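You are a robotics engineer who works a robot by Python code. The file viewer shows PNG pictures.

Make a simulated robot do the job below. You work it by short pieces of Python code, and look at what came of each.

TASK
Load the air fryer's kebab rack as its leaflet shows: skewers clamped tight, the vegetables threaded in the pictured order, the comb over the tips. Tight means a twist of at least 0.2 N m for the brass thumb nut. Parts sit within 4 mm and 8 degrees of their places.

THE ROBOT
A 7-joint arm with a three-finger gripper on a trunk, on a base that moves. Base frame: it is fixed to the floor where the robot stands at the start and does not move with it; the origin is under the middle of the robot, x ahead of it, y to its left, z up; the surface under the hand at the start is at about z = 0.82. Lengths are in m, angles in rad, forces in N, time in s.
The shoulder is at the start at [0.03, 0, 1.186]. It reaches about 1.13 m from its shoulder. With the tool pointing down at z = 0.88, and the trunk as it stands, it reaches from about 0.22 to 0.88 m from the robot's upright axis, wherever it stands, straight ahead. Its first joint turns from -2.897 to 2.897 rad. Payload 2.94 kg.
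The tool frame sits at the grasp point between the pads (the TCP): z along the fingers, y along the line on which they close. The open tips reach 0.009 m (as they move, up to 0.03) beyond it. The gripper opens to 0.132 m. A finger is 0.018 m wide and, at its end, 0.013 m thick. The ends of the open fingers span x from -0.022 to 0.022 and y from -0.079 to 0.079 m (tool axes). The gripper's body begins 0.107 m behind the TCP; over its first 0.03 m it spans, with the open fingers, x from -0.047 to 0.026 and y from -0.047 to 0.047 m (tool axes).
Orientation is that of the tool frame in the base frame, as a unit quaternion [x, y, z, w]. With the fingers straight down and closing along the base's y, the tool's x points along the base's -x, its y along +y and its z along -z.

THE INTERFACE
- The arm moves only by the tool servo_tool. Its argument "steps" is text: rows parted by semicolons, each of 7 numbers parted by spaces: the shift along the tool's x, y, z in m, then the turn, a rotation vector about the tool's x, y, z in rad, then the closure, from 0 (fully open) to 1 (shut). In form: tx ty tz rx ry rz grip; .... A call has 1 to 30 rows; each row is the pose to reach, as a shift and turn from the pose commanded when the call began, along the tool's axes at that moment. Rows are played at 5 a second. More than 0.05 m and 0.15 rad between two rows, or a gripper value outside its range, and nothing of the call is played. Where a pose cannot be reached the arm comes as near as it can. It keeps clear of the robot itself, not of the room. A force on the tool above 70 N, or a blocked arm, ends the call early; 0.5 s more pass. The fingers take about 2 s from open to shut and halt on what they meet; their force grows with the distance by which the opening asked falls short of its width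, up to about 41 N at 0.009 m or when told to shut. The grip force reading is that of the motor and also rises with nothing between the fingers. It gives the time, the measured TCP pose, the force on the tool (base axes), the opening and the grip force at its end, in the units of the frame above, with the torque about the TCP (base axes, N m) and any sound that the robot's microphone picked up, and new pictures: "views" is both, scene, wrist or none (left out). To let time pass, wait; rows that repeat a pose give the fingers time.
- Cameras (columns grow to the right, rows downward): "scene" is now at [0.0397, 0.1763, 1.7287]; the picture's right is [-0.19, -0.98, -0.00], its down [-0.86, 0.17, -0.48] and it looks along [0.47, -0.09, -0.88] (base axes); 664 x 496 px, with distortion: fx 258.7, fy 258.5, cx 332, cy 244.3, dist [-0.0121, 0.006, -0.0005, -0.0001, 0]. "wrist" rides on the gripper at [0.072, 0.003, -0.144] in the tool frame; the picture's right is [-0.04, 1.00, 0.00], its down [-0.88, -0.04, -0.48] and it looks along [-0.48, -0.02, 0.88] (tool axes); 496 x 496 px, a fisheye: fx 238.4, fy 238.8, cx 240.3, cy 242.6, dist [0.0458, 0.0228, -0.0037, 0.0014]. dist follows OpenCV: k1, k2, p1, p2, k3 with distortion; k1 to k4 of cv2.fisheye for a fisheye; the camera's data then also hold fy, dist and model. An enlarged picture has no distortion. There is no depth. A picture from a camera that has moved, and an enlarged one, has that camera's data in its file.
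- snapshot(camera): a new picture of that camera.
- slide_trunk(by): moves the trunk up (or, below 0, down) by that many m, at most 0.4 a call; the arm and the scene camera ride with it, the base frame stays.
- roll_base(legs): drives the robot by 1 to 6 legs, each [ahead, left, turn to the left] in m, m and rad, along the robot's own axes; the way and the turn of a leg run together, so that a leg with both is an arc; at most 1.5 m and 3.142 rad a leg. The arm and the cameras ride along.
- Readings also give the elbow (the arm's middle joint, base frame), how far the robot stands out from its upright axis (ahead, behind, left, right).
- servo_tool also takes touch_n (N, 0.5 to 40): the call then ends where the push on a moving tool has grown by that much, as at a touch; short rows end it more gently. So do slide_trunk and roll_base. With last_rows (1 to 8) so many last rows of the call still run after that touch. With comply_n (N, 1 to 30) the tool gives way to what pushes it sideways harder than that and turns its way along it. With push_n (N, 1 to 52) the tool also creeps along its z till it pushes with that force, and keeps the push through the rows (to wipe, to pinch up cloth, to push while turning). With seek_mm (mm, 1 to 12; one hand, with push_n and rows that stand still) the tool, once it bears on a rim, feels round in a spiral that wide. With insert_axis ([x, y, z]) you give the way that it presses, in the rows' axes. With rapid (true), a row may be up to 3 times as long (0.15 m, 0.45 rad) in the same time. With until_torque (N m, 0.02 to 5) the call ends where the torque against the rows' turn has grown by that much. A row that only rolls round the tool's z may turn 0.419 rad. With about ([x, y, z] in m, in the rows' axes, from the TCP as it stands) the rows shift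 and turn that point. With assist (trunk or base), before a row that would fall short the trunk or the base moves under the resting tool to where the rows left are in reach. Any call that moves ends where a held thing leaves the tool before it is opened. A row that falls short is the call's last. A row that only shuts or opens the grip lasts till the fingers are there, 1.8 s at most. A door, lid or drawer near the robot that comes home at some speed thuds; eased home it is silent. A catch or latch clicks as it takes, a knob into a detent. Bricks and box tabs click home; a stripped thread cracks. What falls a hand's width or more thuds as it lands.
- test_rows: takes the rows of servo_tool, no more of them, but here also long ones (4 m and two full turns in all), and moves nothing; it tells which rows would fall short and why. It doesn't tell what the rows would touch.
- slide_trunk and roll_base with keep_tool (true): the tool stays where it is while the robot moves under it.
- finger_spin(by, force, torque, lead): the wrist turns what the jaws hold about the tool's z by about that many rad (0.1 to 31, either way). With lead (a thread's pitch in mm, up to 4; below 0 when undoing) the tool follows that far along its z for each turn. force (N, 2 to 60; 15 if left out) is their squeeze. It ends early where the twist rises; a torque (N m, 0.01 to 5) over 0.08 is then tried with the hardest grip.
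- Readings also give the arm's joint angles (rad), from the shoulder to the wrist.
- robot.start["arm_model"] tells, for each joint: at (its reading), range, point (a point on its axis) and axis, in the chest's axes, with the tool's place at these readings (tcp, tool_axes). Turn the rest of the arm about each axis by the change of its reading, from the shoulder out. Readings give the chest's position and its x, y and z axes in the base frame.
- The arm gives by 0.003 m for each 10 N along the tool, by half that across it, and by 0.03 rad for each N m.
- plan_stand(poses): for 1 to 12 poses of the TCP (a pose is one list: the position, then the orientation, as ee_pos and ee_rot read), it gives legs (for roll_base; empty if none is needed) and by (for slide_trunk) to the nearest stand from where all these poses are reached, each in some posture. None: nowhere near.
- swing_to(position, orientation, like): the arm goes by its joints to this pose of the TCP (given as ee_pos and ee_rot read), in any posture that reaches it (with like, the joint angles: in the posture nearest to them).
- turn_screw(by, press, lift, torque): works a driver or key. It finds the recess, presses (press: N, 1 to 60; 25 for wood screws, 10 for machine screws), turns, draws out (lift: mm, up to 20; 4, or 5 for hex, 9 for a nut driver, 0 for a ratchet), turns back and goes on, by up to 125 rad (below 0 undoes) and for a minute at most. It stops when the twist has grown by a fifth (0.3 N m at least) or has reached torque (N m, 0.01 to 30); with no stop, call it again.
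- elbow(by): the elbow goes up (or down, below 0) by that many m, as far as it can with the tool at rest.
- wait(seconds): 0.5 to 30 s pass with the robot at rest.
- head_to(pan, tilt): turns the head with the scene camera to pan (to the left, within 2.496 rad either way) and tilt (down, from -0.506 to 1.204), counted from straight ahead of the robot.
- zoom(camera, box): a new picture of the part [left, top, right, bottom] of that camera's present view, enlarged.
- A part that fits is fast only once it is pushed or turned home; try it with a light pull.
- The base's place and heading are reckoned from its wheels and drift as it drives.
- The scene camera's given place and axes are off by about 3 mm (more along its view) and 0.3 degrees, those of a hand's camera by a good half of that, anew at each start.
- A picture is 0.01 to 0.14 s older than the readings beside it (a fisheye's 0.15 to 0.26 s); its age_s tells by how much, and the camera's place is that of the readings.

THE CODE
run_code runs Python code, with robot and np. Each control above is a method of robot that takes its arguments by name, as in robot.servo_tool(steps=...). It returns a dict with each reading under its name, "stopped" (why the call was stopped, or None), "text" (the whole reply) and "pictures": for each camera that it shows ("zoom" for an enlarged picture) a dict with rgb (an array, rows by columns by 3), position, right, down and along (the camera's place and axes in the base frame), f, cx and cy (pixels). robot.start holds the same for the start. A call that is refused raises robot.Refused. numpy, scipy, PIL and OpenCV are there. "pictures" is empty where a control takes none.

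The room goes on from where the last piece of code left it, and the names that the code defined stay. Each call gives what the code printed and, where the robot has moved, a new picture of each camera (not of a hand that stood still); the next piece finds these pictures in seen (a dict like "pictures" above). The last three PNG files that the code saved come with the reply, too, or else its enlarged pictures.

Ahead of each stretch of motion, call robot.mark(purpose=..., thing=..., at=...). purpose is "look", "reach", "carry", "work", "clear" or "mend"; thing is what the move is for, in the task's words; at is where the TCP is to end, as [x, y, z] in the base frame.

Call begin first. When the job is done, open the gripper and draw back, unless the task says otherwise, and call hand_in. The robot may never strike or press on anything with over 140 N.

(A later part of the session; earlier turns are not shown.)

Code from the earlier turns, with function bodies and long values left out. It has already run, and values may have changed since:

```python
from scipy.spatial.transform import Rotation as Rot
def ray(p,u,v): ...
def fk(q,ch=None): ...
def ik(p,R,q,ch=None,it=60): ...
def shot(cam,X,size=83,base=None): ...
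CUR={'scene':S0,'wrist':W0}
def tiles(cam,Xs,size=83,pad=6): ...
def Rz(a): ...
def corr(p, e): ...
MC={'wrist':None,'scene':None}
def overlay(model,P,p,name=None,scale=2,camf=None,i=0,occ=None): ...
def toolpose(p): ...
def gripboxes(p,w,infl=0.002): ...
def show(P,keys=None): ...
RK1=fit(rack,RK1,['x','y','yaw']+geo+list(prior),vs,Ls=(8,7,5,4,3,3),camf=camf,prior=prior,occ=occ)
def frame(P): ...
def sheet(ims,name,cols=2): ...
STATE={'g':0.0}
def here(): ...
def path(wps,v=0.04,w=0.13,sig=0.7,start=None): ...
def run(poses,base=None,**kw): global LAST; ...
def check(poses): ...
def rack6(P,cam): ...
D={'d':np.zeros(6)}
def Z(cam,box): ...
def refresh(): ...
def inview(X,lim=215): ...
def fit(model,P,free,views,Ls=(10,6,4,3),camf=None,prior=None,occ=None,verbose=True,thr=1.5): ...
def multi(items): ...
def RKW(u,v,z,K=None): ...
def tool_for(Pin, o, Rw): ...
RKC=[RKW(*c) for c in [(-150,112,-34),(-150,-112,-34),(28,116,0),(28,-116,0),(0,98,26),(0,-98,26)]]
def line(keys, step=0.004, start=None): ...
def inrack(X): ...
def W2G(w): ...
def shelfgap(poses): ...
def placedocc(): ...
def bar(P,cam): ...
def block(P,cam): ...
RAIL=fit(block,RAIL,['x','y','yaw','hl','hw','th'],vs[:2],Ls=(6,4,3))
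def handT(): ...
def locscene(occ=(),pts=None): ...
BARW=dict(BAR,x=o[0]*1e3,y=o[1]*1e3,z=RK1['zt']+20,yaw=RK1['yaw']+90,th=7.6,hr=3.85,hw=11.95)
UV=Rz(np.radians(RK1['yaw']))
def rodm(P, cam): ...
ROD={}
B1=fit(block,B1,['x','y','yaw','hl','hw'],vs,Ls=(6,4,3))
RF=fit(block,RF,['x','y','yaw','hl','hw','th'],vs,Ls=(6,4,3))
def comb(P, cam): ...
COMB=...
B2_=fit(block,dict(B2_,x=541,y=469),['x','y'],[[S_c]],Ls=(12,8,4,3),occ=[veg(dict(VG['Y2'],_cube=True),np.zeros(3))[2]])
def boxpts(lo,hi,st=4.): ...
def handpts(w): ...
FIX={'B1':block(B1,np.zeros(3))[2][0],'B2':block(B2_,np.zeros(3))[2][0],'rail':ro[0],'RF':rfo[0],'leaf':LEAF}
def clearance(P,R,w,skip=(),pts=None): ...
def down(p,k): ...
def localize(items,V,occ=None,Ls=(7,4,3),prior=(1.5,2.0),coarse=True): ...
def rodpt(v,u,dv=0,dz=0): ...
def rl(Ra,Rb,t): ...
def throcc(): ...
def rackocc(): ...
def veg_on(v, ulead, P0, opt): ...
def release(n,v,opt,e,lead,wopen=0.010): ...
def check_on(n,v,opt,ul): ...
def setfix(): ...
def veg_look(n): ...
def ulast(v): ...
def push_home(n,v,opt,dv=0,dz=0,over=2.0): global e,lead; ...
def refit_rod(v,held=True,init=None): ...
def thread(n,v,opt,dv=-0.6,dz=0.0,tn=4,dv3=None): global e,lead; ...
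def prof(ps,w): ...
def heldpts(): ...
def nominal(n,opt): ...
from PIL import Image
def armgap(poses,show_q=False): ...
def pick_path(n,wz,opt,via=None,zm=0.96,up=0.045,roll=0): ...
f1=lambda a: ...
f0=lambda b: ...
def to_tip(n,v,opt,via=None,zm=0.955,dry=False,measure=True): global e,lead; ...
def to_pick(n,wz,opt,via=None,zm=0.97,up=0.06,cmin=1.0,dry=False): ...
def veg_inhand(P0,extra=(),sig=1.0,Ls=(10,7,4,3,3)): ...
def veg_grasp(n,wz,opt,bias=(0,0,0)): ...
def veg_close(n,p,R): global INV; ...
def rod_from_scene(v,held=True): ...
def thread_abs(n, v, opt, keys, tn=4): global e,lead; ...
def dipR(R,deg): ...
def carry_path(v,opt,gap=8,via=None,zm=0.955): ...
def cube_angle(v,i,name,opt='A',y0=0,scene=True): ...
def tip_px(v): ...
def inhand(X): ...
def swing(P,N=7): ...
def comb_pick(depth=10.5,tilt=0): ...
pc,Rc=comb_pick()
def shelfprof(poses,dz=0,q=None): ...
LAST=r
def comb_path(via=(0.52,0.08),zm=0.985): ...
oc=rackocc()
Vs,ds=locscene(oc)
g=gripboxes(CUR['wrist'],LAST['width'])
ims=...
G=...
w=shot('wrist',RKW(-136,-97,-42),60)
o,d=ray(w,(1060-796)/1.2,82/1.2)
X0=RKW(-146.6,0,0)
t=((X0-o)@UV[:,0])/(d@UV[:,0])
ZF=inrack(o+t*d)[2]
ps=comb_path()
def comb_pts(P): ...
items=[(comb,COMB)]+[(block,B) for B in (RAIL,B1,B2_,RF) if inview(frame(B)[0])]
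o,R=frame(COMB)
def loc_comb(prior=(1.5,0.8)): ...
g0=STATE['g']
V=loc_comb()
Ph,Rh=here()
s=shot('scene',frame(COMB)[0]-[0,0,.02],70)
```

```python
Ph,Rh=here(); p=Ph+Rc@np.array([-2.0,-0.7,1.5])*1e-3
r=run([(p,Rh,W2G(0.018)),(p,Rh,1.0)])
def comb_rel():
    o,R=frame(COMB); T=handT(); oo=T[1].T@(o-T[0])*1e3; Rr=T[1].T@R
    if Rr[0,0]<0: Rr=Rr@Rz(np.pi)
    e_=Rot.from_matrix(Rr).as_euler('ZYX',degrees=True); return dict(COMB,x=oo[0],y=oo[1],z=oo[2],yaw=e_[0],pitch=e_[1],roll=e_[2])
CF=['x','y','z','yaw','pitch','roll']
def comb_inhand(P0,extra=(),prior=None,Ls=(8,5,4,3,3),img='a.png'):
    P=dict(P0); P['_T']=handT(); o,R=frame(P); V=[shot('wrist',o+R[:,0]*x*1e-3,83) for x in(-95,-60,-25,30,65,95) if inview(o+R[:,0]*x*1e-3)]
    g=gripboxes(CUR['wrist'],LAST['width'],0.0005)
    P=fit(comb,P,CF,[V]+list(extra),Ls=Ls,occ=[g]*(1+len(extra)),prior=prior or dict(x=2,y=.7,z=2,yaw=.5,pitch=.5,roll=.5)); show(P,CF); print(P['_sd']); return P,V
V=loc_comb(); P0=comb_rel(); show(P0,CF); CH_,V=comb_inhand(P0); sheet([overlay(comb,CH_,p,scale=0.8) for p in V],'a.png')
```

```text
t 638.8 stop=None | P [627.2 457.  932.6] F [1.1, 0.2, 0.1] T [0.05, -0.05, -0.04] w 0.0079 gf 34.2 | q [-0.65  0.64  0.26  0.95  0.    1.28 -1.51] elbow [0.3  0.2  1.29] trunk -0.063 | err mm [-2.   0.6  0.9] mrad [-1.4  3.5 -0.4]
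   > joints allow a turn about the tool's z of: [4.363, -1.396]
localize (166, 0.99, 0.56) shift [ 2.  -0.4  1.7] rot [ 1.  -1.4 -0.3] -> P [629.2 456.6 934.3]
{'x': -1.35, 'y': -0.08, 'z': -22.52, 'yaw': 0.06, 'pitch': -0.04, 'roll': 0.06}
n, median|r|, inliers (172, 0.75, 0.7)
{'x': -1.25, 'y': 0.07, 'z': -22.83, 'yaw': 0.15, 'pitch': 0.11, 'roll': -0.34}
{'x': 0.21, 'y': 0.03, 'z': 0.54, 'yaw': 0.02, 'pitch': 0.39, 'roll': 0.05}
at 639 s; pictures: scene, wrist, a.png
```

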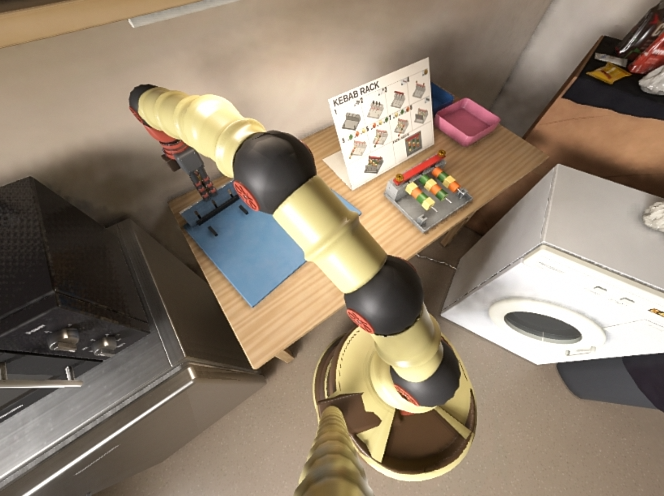

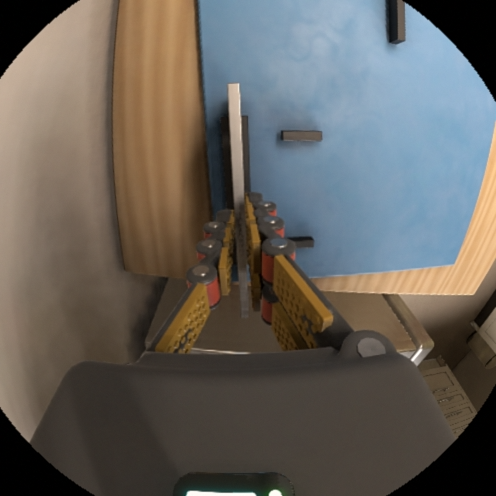

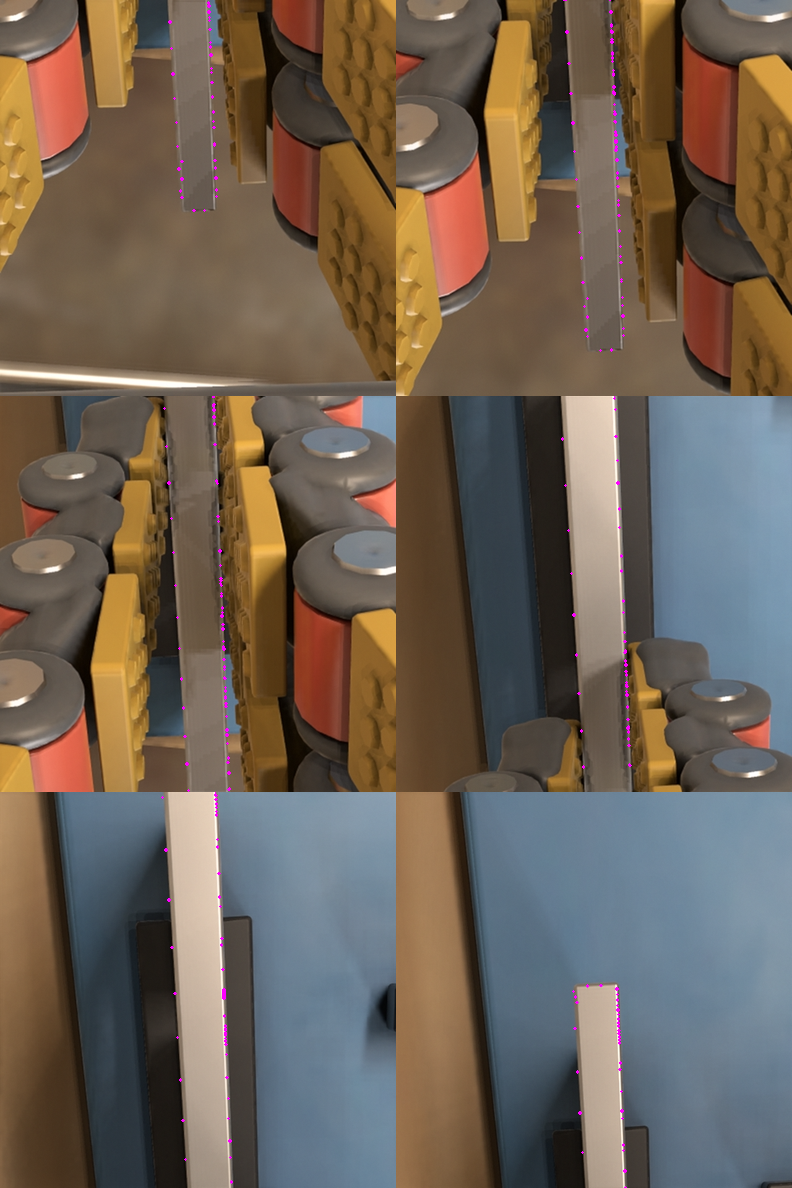

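```python
s=shot('scene',frame(COMB)[0]-[0,0,.01],36); overlay(comb,CH_,s,'b.png',scale=1.3)
Ph,Rh=here(); robot.mark(purpose='carry',thing='comb',at=list(RKW(-136.3,0,ZF+81+22.5)))
ps=line([(Ph+[0,0,0.028],Rh,1.0)],0.007); print(shelfgap(ps)); r=run(ps)
o,R=frame(dict(CH_,_T=handT())); S=[shot('scene',o+R[:,0]*x*1e-3-[0,0,.04],60) for x in(-50,50)]
CH_,V=comb_inhand(CH_); sheet([overlay(comb,CH_,p,scale=1.2) for p in S],'a.png')
```

```text
(0.068, array([-0.65,  0.66,  0.24,  0.91,  0.  ,  1.33, -1.51]))
t 640.0 stop=None | P [628.1 456.7 960.4] F [0.1, 0.6, -3.1] T [0.0, -0.03, 0.01] w 0.0079 gf 40.6 | q [-0.65  0.64  0.24  0.92  0.    1.33 -1.51] elbow [0.29 0.2  1.29] trunk -0.063 | err mm [-1.1  0.  -1.9] mrad [-0.7 -0.7  2.6]
   > joints allow a turn about the tool's z of: [4.363, -1.396]
n, median|r|, inliers (172, 0.38, 0.81)
{'x': -1.26, 'y': 0.18, 'z': -23.0, 'yaw': 0.05, 'pitch': 0.21, 'roll': -0.26}
{'x': 0.21, 'y': 0.03, 'z': 0.53, 'yaw': 0.02, 'pitch': 0.38, 'roll': 0.04}
at 640 s; pictures: scene, wrist, b.png, a.png
```

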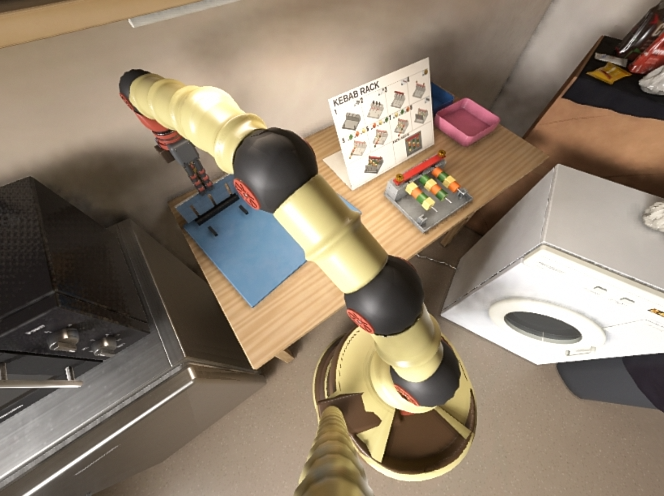

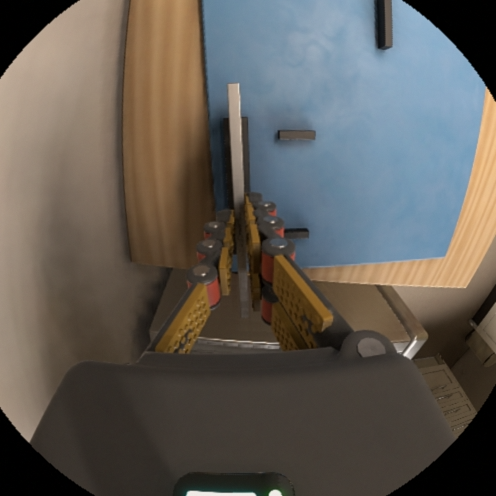

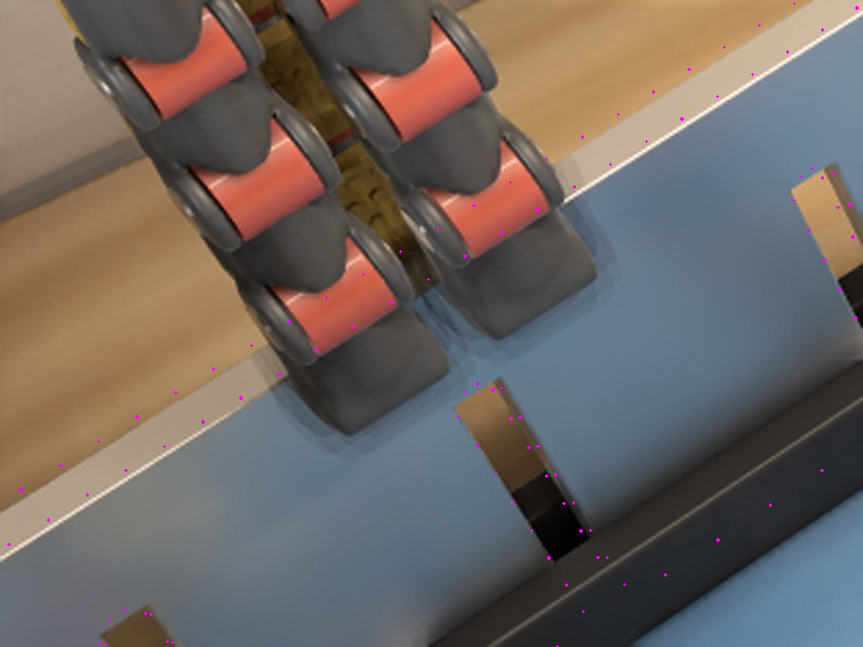

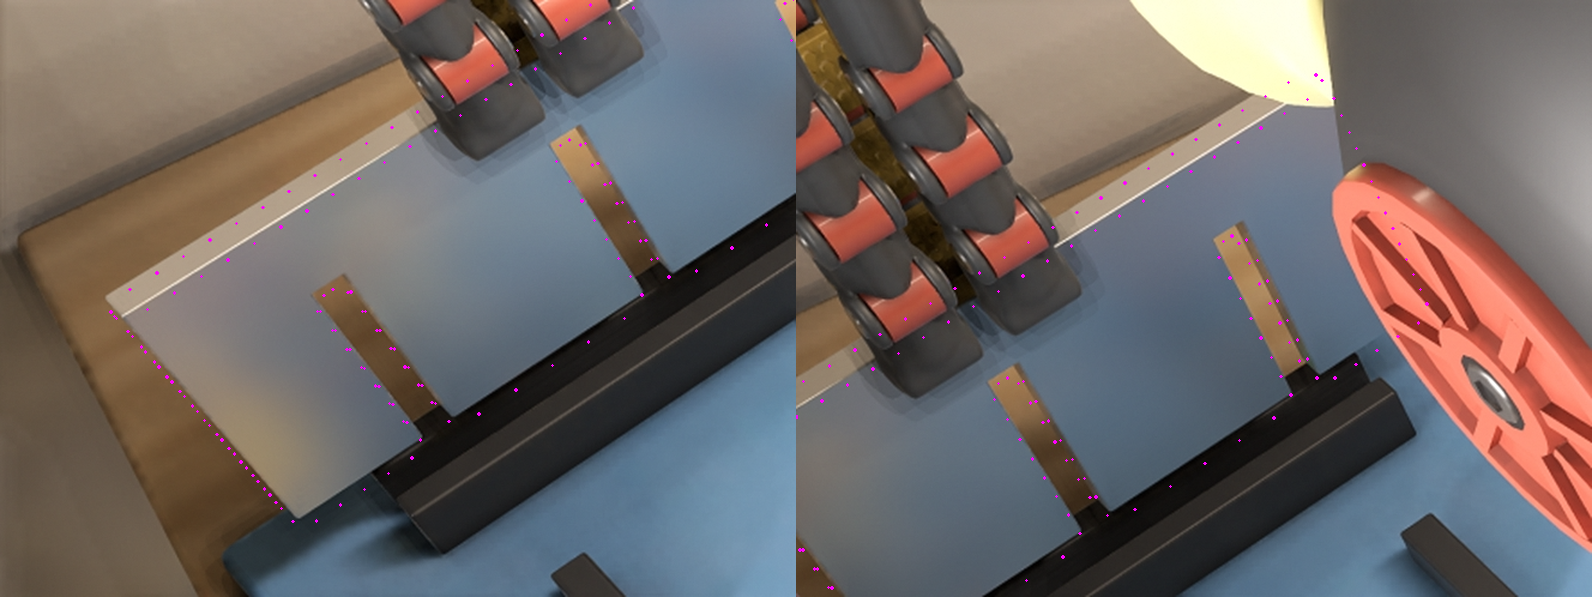

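```python
Q=dict(CH_,_T=handT()); g=gripboxes(CUR['wrist'],LAST['width'],0.004)
Q=fit(comb,Q,['x','y','z','pitch','roll'],[[down(p,2) for p in S]],Ls=(10,7,4),occ=[g],prior=dict(x=2,y=2,z=2,pitch=.5,roll=.5),verbose=False)
Q=fit(comb,Q,['x','y','z','pitch','roll','H','sw','sd','hl'],[S],Ls=(5,4,3),occ=[g],prior=dict(x=2,y=2,z=2,pitch=.5,roll=.2,hl=.3)); show(Q); print(Q['_sd']); sheet([overlay(comb,Q,p,scale=1.2) for p in S],'a.png')
def comb_tool(u,vv,zb,yaw=0):
    # tool pose for the comb with its bottom at rack height zb
    return tool_for(CH_,RKW(u,vv,zb+CH_['H']),Rz(np.radians(RK1['yaw']-90+yaw)))
def combpts():
    Q={k:v for k,v in CH_.items() if k!='_T'}; oo,RR=frame(Q); F=np.diag([1,-1,-1.])
    return (oo+boxpts((-100,-4,-81),(100,4,0),5)@RR.T*1e-3)@F
Ph,Rh=here(); pt,Rt=comb_tool(-138.5,0,12); print(pt,Rt.round(2))
ps=path([(Ph+np.array([-0.05,-0.035,0.015]),Rh,None,0.03),(np.array([0.47,0.05,1.012]),rl(Rh,Rt,.5)),(pt+UV@np.array([-0.012,0.04,0.018]),Rt),(pt+[0,0,0.008],Rt,None,0.02),(pt,Rt,None,0.01)],v=0.036,sig=0.8,w=0.13)
setfix(); pts=np.concatenate([handpts(0.008),combpts()]); print(len(ps),[(float(a),b) for a,b in [clearance(p,R,0,('comb',),pts) for p,R,g in ps]],shelfgap(ps),armgap(ps,True)); check(ps)
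```

```text
n, median|r|, inliers (172, 0.26, 0.87)
{'x': -0.07, 'y': 0.86, 'z': -21.54, 'yaw': 0.05, 'hl': 100.09, 'hw': 3.89, 'H': 80.84, 'sw': 4.06, 'sd': 23.18, 'pitch': 0.16, 'roll': 0.64}
{'x': 0.12, 'y': 0.64, 'z': 0.61, 'pitch': 0.06, 'roll': 0.19, 'H': 0.33, 'sw': 0.06, 'sd': 0.3, 'hl': 0.12}
[ 0.4911 -0.2933  1.0043] [[ 0.41 -0.91  0.01]
 [-0.91 -0.41 -0.  ]
 [ 0.   -0.   -1.  ]]
[[-0.65  0.64  0.25  0.94 -0.    1.32 -1.52]
 [-0.65  0.58  0.27  1.   -0.    1.29 -1.51]
 [-0.65  0.49  0.3   1.09 -0.    1.26 -1.52]
 [-0.63  0.41  0.33  1.17 -0.    1.23 -1.53]
 [-0.6   0.33  0.36  1.26 -0.    1.2  -1.55]
 [-0.57  0.25  0.39  1.33 -0.    1.17 -1.58]
 [-0.53  0.18  0.4   1.4  -0.    1.15 -1.61]
 [-0.49  0.12  0.42  1.47 -0.    1.13 -1.64]
 [-0.44  0.06  0.43  1.53 -0.    1.12 -1.68]
 [-0.39 -0.    0.44  1.59 -0.    1.11 -1.72]
 [-0.34 -0.05  0.45  1.64 -0.    1.1  -1.77]
 [-0.28 -0.1   0.46  1.68 -0.    1.1  -1.82]
 [-0.22 -0.14  0.46  1.72 -0.    1.1  -1.87]
 [-0.15 -0.18  0.46  1.76 -0.    1.1  -1.93]
 [-0.07 -0.2   0.46  1.78 -0.    1.11 -2.  ]
 [ 0.01 -0.21  0.46  1.78 -0.    1.11 -2.07]
 [ 0.08 -0.21  0.46  1.78 -0.    1.11 -2.14]
 [ 0.16 -0.2   0.46  1.77 -0.    1.11 -2.21]
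 [ 0.24 -0.19  0.45  1.76 -0.    1.12 -2.28]
 [ 0.32 -0.17  0.45  1.73  0.    1.12 -2.34]
 [ 0.39 -0.14  0.44  1.7   0.    1.13 -2.4 ]
 [ 0.45 -0.11  0.44  1.67  0.    1.14 -2.46]
 [ 0.51 -0.07  0.43  1.63  0.    1.14 -2.51]
 [ 0.55 -0.03  0.43  1.59  0.    1.15 -2.54]
 [ 0.57  0.02  0.42  1.55  0.    1.15 -2.56]
 [ 0.58  0.04  0.42  1.52  0.    1.15 -2.57]
 [ 0.58  0.06  0.42  1.52  0.    1.14 -2.57]
 [ 0.58  0.06  0.42  1.52  0.    1.14 -2.57]]
28 [(10.5, 'RF'), (15.8, 'RF'), (26.3, 'B1'), (31.3, 'B1'), (37.9, 'B2'), (44.9, 'rail'), (37.6, 'rail'), (41.9, 'rail'), (56.3, 'rail'), (77.3, 'rail'), (100.0, 'rail'), (121.0, 'leaf'), (119.7, 'leaf'), (124.4, 'block'), (96.2, 'block'), (67.7, 'block'), (44.3, 'block'), (42.3, 'thr62'), (20.0, 'thr62'), (19.9, 'thr62'), (21.0, 'thr62'), (22.1, 'thr0'), (24.4, 'thr62'), (25.8, 'thr62'), (21.4, 'thr62'), (15.2, 'thr62'), (11.2, 'thr62'), (10.0, 'thr62')] (0.038, array([ 0.58,  0.06,  0.42,  1.52,  0.  ,  1.14, -2.57])) (0.187, 'comb', 2)
28 rows: every row is in reach
at 640 s; pictures: scene, wrist, a.png
```

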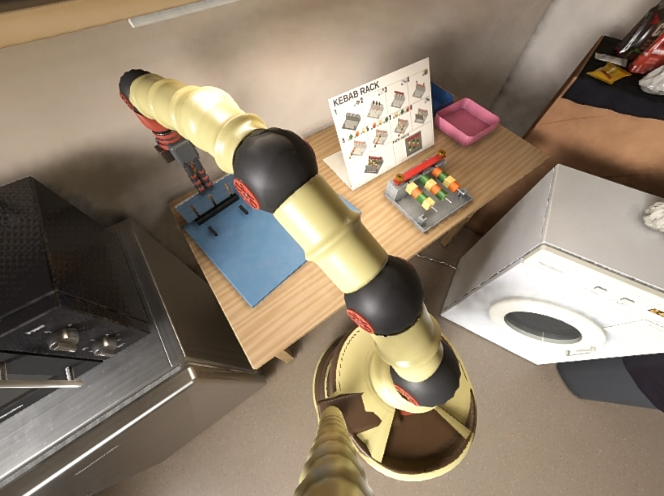

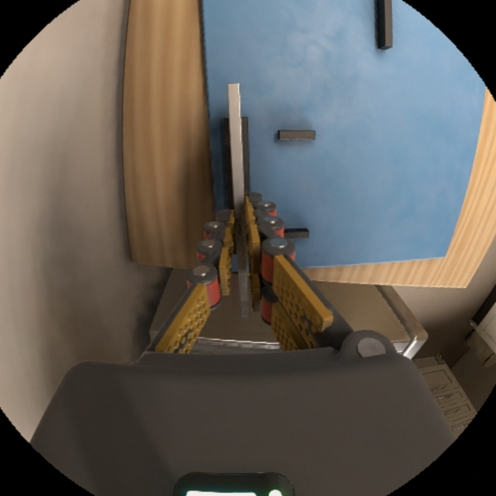

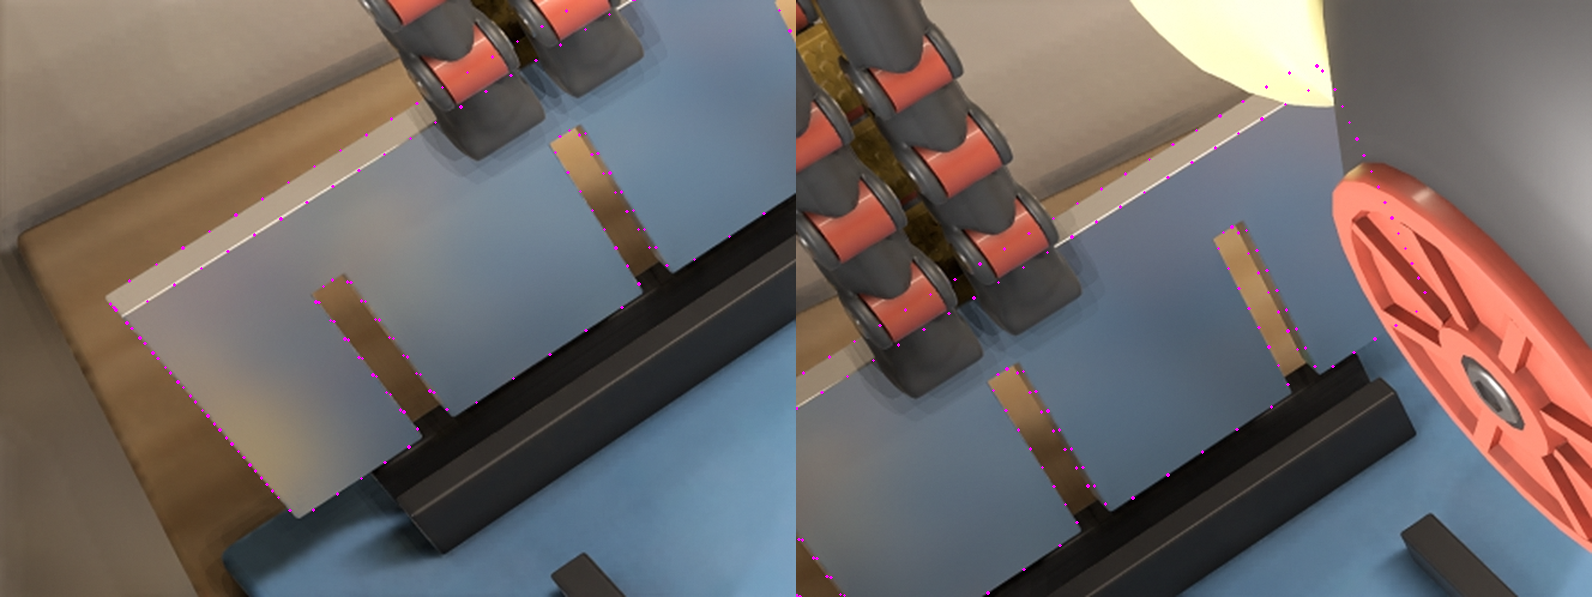

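```python
CH_.update(H=80.9,hl=100.0,sw=4.0,z=-22.3,x=-1.0,roll=0.0,pitch=0.1)
q=np.array(LAST['joint angles']); ch=np.array(LAST['chest position'])
for p,R,g in ps: q,e_=ik(p,R,q,ch,15)
def sight(q):
    J=fk(q,ch)[2]; cam=CUR['scene']['position']; out=[]
    for X in (RKW(-136,100,-34),RKW(-136,0,-9),RKW(-136,-100,-34),RKW(-136,100,50),RKW(0,0,0)):
        L=cam+np.linspace(0,1,80)[:,None]*(X-cam); d=[]
        for a,b in ((J[1],J[3]),(J[3],J[4]),(J[4],J[5])):
            A=a+np.linspace(0,1,25)[:,None]*(b-a); d.append(round(float(np.linalg.norm(L[:,None]-A[None],axis=2).min()),3))
        out.append(d)
    return out,J[3].round(3)
print(sight(q)); q2=q.copy(); q2[2]+=0.15; q2,e_=ik(ps[-1][0],ps[-1][1],q2,ch,15); print(q2.round(2),sight(q2))
```

```text
([[0.119, 0.162, 0.23], [0.104, 0.135, 0.19], [0.092, 0.118, 0.168], [0.118, 0.149, 0.207], [0.144, 0.158, 0.2]], array([ 0.16 , -0.078,  1.405]))
[ 0.58  0.02  0.51  1.46  0.    1.15 -2.57] ([[0.119, 0.159, 0.226], [0.103, 0.132, 0.187], [0.091, 0.115, 0.164], [0.118, 0.146, 0.204], [0.144, 0.155, 0.197]], array([ 0.159, -0.077,  1.399]))
at 640 s; pictures: none, as the robot has not moved
```

```python
robot.mark(purpose='carry',thing='comb',at=list(comb_tool(-136.3,0,ZF)[0])); r=run(ps)
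def combocc():
    o,R=frame(dict(CH_,_T=handT())); return [(o,R,(-.101,-.005,-.082),(.101,.005,.001))]
Vs,ds=locscene(rackocc()+combocc())
s=corr(shot('scene',RKW(-136,0,20),110),ds); overlay(multi([(comb,dict(CH_,_T=handT())),(rack6,RK1)]),{},s,'a.png',scale=2)
```

```text
t 646.5 stop=None | P [ 492.1 -292.7 1004.1] F [-1.3, 0.7, -3.1] T [0.0, -0.04, 0.0] w 0.0079 gf 40.6 | q [ 0.57  0.04  0.41  1.54  0.    1.14 -2.57] elbow [ 0.15 -0.08  1.41] trunk -0.063 | err mm [ 1.   0.6 -0.2] mrad [ 1.9 -1.4  3.5]
   > joints allow a turn about the tool's z of: [5.411, -0.349]
scene loc (150, 0.46, 0.86) [-0.32  0.34 -0.74 -0.1   0.09 -0.64]
at 647 s; pictures: scene, wrist, a.png
```

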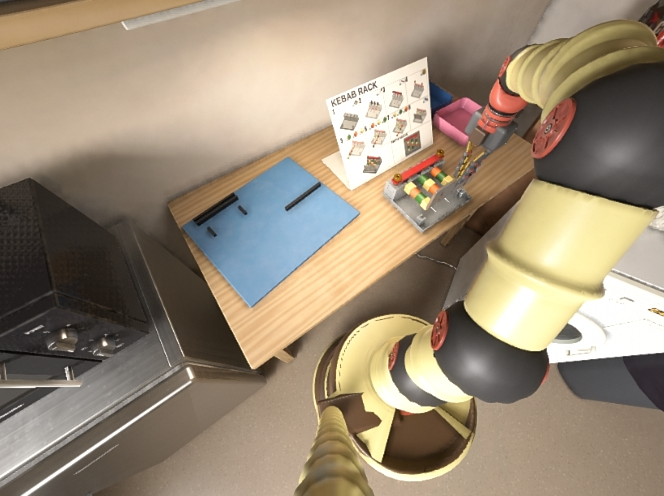

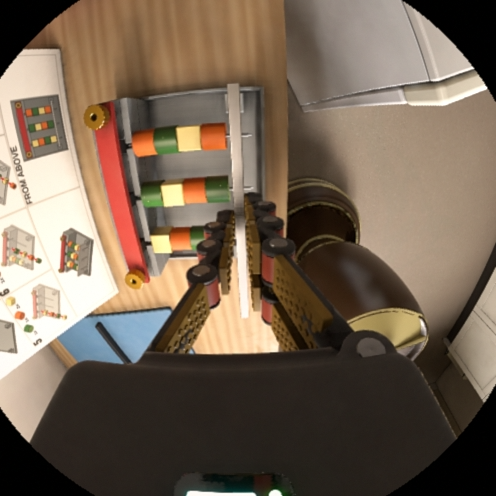

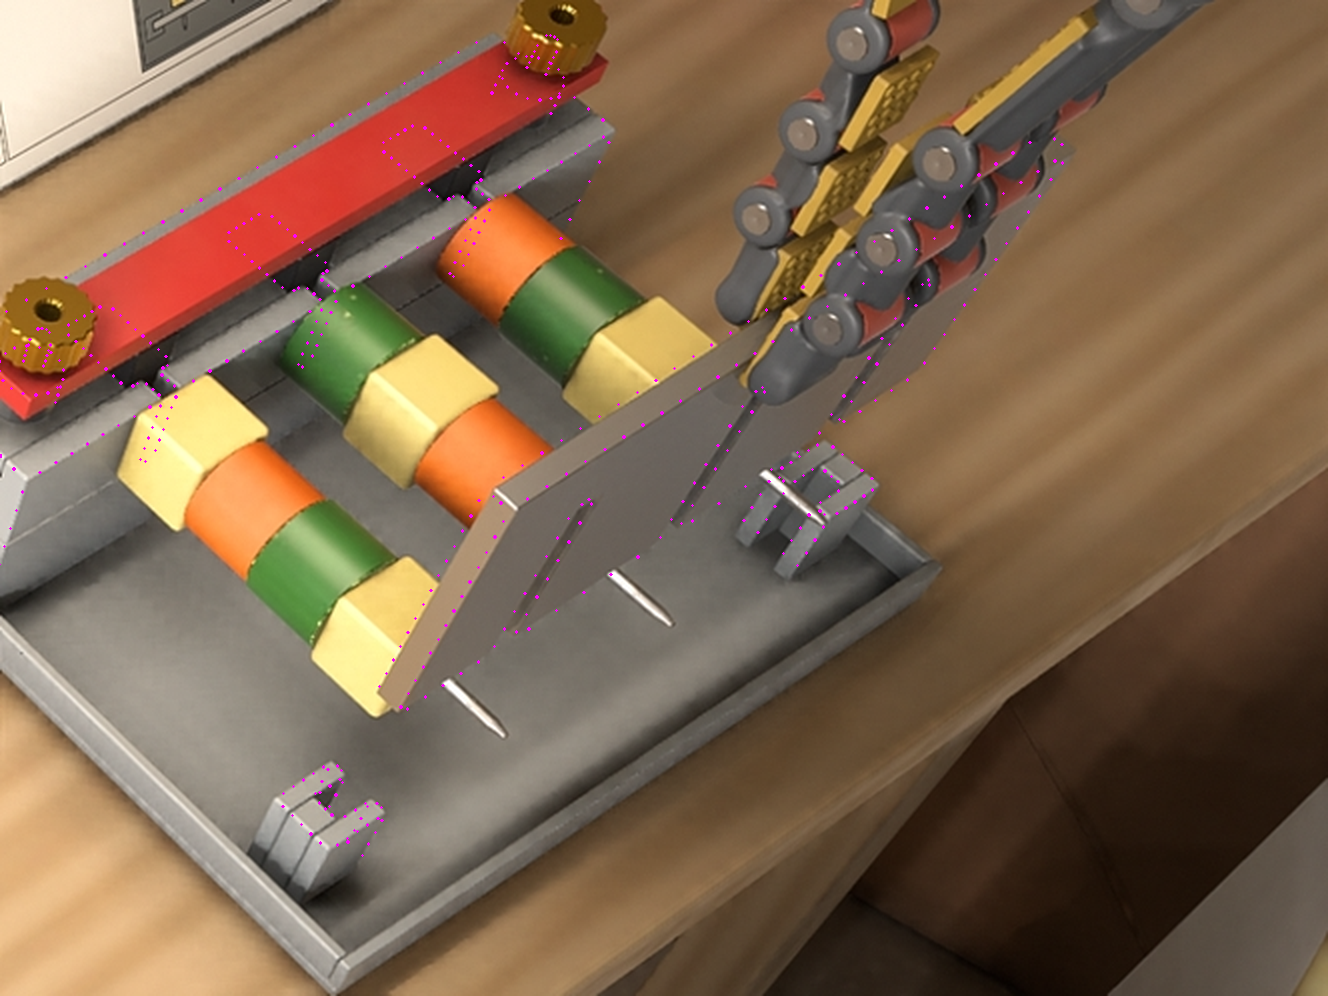

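```python
def comb_measure(img=True):
    global CH_
    oc=rackocc()+combocc(); Vw=localize([(rack6,RK1)],tiles('wrist',RKC,90),occ=oc,prior=(2,1.5)); oc=rackocc()+combocc(); Vs,ds=locscene(oc)
    o,R=frame(dict(CH_,_T=handT())); S=[corr(shot('scene',o+R@np.array(c)*1e-3,36),ds) for c in((-85,0,-20),(-85,0,-65),(0,0,-55),(80,0,-50))]
    P=dict(CH_,_T=handT()); V=[shot('wrist',o+R[:,0]*x*1e-3,83) for x in(-95,-25,45,95) if inview(o+R[:,0]*x*1e-3)]
    g=gripboxes(CUR['wrist'],LAST['width'],0.0005); g2=gripboxes(CUR['wrist'],LAST['width'],0.004)+[FIX[k] for k in('guide1','guide-1','thr0','thr62','thr-62')]
    P=fit(comb,P,CF,[V,S],Ls=(8,5,4,3,3),occ=[g,g2],prior=dict(x=1.5,y=.5,z=1.5,yaw=.3,pitch=.4,roll=.5)); show(P,CF); CH_=P
    o,R=frame(P); B={k:inrack(o+R@np.array(c)*1e-3) for k,c in dict(left=(-100,0,-P['H']),right=(100,0,-P['H']),top=(0,0,0)).items()}
    mid=(B['left']+B['right'])/2; print({k:x.round(2) for k,x in B.items()},'bottom mid',mid.round(2))
    if img: sheet([overlay(comb,P,p,scale=.9) for p in S],'a.png'); sheet([overlay(multi([(comb,P),(rack6,RK1)]),{},p,scale=1) for p in (V[0],V[-1])],'b.png')
    return B,mid
B,mid=comb_measure(); B,mid=comb_measure()
Image.fromarray(np.concatenate([Z('wrist',[0,85,85,170])['rgb'],Z('wrist',[85,80,275,270])['rgb']],1)).resize((1686,843),Image.BICUBIC).save('c.png')
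```

```text
localize (73, 0.47, 0.81) shift [-1.8 -1.4  5.3] rot [0.5 0.  0.3] -> P [ 490.4 -294.1 1009.5]
scene loc (150, 0.46, 0.86) [-0.33  0.33 -0.75 -0.1   0.1  -0.62]
n, median|r|, inliers (267, 0.74, 0.69)
{'x': -5.1, 'y': -0.12, 'z': -23.95, 'yaw': 0.11, 'pitch': 0.93, 'roll': 0.3}
{'left': array([-139.29,  104.59,   17.77]), 'right': array([-138.33,  -95.39,   14.91]), 'top': array([-139.77,    3.44,   97.23])} bottom mid [-138.81    4.6    16.34]
localize (83, 0.4, 0.86) shift [-0.  -0.3  0.4] rot [-0.1  0.4  0.2] -> P [ 490.4 -294.4 1009.9]
scene loc (146, 0.5, 0.86) [-0.37  0.32 -0.81 -0.11  0.1  -0.55]
n, median|r|, inliers (262, 0.67, 0.74)
{'x': -5.42, 'y': -0.12, 'z': -24.33, 'yaw': 0.12, 'pitch': 1.53, 'roll': 0.29}
{'left': array([-139.53,  105.47,   18.86]), 'right': array([-138.48,  -94.46,   13.91]), 'top': array([-139.92,    3.5 ,   97.26])} bottom mid [-139.01    5.5    16.39]
at 647 s; pictures: a.png, b.png, c.png
```

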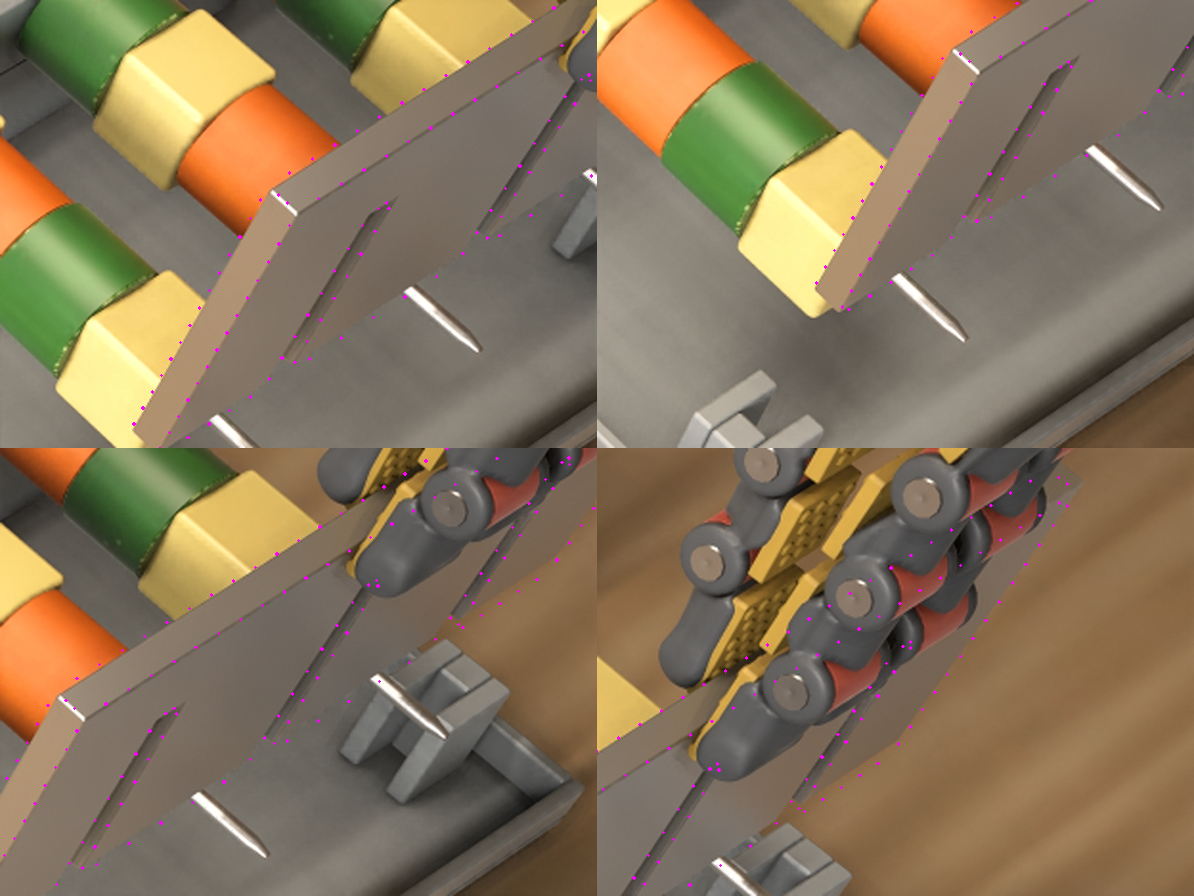

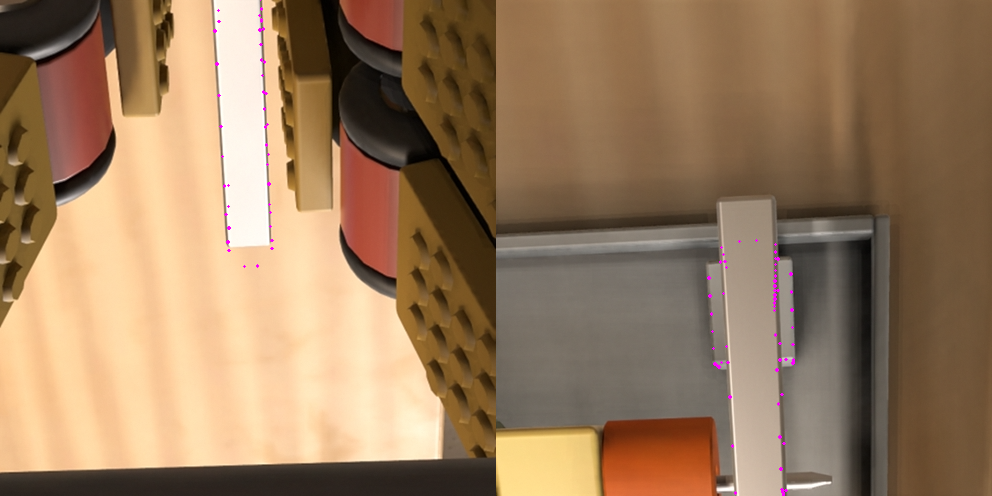

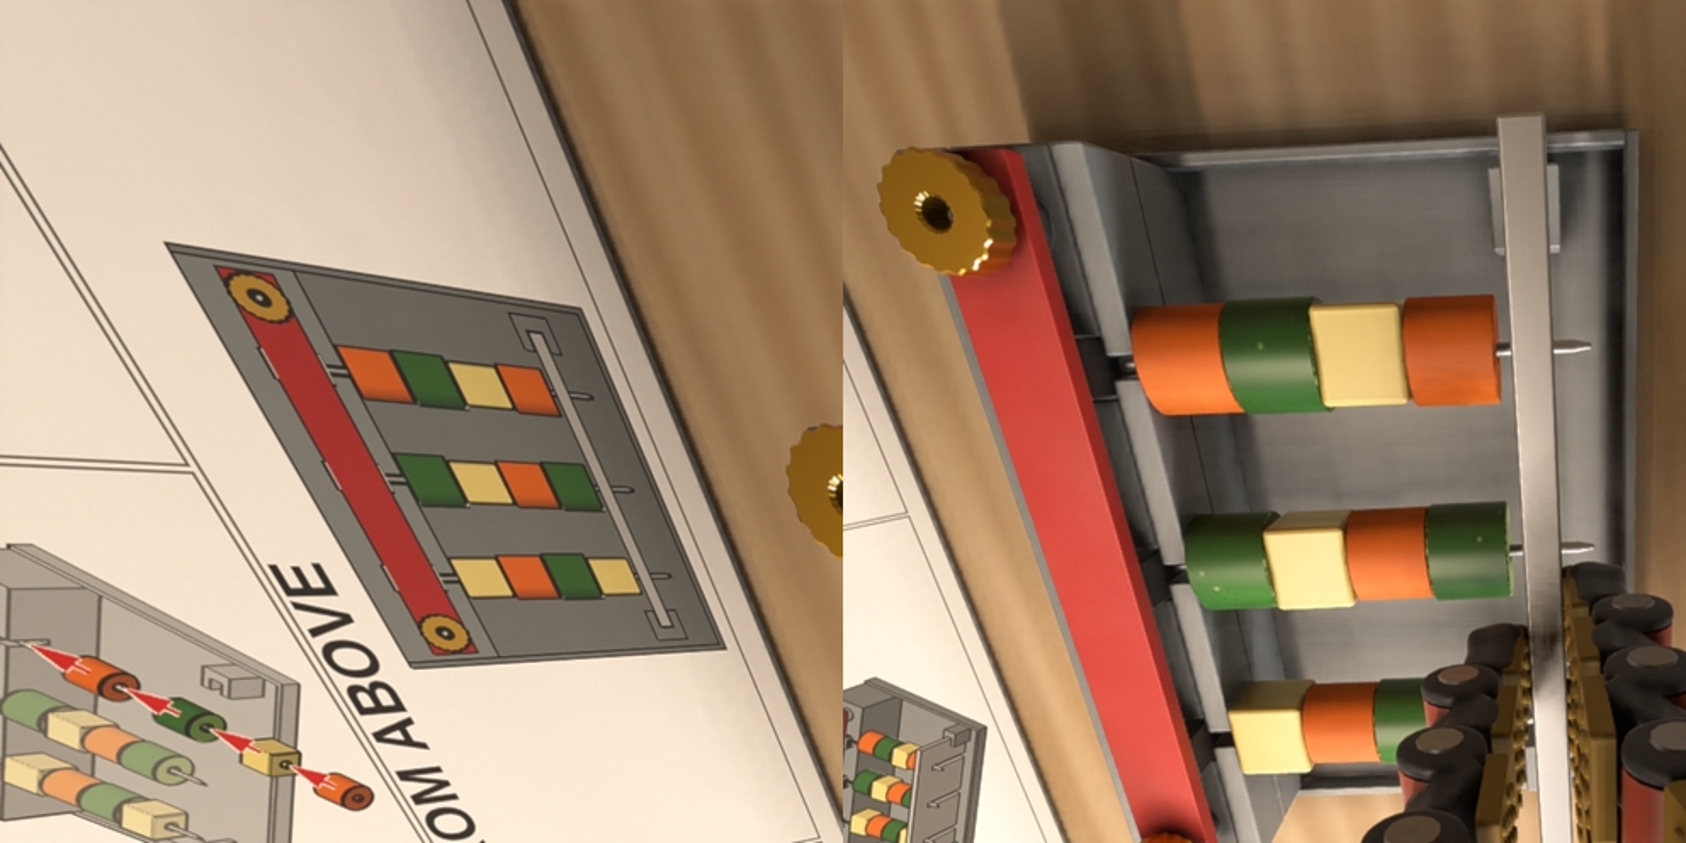

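```python
CH0=dict(CH_,x=-1.26,y=0.15,z=-22.8,yaw=0.05,pitch=0.15,roll=0.0); CH0.pop('_T',None)
DK=['d%d'%k for k in range(6)]
def comb_measure(img=True,reset=True):
    global CH_
    if reset: refresh()
    CH_=dict(CH0); base=CUR['wrist']
    def TT_(P):
        Ph,Rh=toolpose(corr(base,[P[k] for k in DK])); return (Ph,Rh@np.diag([1,-1,-1.]))
    def model(P,cam): return multi([(comb,dict(P,_T=TT_(P))),(rack6,RK1),(bar,BARW)]+[(rodm,ROD[k]) for k in ROD])(P,cam)
    Vs,ds=locscene(rackocc()+combocc()); o,R=frame(dict(CH_,_T=handT()))
    S=[corr(shot('scene',o+R@np.array(c)*1e-3,36),ds) for c in((-85,0,-20),(-85,0,-65),(0,0,-55),(80,0,-50))]
    V=[shot('wrist',o+R[:,0]*x*1e-3,83) for x in(-95,95) if inview(o+R[:,0]*x*1e-3)]+tiles('wrist',RKC,90)
    g=gripboxes(base,LAST['width'],0.0005)+placedocc()[0::2]+throcc(); g2=gripboxes(base,LAST['width'],0.004)+placedocc()[0::2]+throcc()
    cf=lambda P,i,p:corr(corr(p,[P[k] for k in DK]),MC['wrist']) if i==0 else corr(p,MC['scene'])
    P=dict(CH_,**{k:0. for k in DK}); pr=dict(x=(CH0['x'],.4),y=(CH0['y'],.3),z=(CH0['z'],.7),yaw=(CH0['yaw'],.2),pitch=(CH0['pitch'],.3),roll=(CH0['roll'],.4)); pr.update({k:(0,(1.5,2)[i//3]) for i,k in enumerate(DK)})
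    P=fit(model,P,DK,[[down(p,2) for p in V],[down(p,2) for p in S]],Ls=(8,6,4),camf=cf,prior=pr,occ=[g,g2],verbose=False)
    P=fit(model,P,DK+CF,[V,S],Ls=(6,4,3,3),camf=cf,prior=pr,occ=[g,g2]); show(P,DK+CF); print(P['_sd'])
    d=np.array([P[k] for k in DK]); D['d']=D['d']+d; CUR['wrist']=corr(base,d); CH_={k:x for k,x in P.items() if k not in DK}; CH_['_T']=handT(); V=[corr(p,d) for p in V]
    o,R=frame(CH_); B={k:inrack(o+R@np.array(c)*1e-3) for k,c in dict(left=(-100,0,-P['H']),right=(100,0,-P['H']),top=(0,0,0)).items()}
    mid=(B['left']+B['right'])/2; print({k:x.round(2) for k,x in B.items()},'bottom mid',mid.round(2),'TCP',(here()[0]*1e3).round(1))
    m=multi([(comb,CH_),(rack6,RK1),(bar,BARW)]+[(rodm,ROD[k]) for k in ROD])
    if img: sheet([overlay(m,{},p,scale=1.1,occ=g2) for p in S],'a.png'); sheet([overlay(m,{},p,scale=1,occ=g) for p in V[:6]],'b.png')
    return B,mid
B,mid=comb_measure()
```

```text
scene loc (150, 0.49, 0.87) [-0.34  0.32 -0.79 -0.11  0.08 -0.59]
n, median|r|, inliers (600, 0.69, 0.76)
{'d0': 0.07, 'd1': -0.16, 'd2': -1.31, 'd3': 0.33, 'd4': 5.7, 'd5': 2.66, 'x': -2.18, 'y': -0.17, 'z': -22.26, 'yaw': 0.12, 'pitch': 0.53, 'roll': 1.23}
{'d0': 0.23, 'd1': 0.28, 'd2': 0.16, 'd3': 0.95, 'd4': 0.83, 'd5': 0.44, 'x': 0.19, 'y': 0.04, 'z': 0.36, 'yaw': 0.02, 'pitch': 0.15, 'roll': 0.08}
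{'left': array([-137.6 ,  100.87,   14.46]), 'right': array([-136.58,  -99.13,   13.11]), 'top': array([-138.84,    0.32,   94.67])} bottom mid [-137.09    0.87   13.79] TCP [ 491.5 -293.8 1005.2]
at 647 s; pictures: a.png, b.png
```

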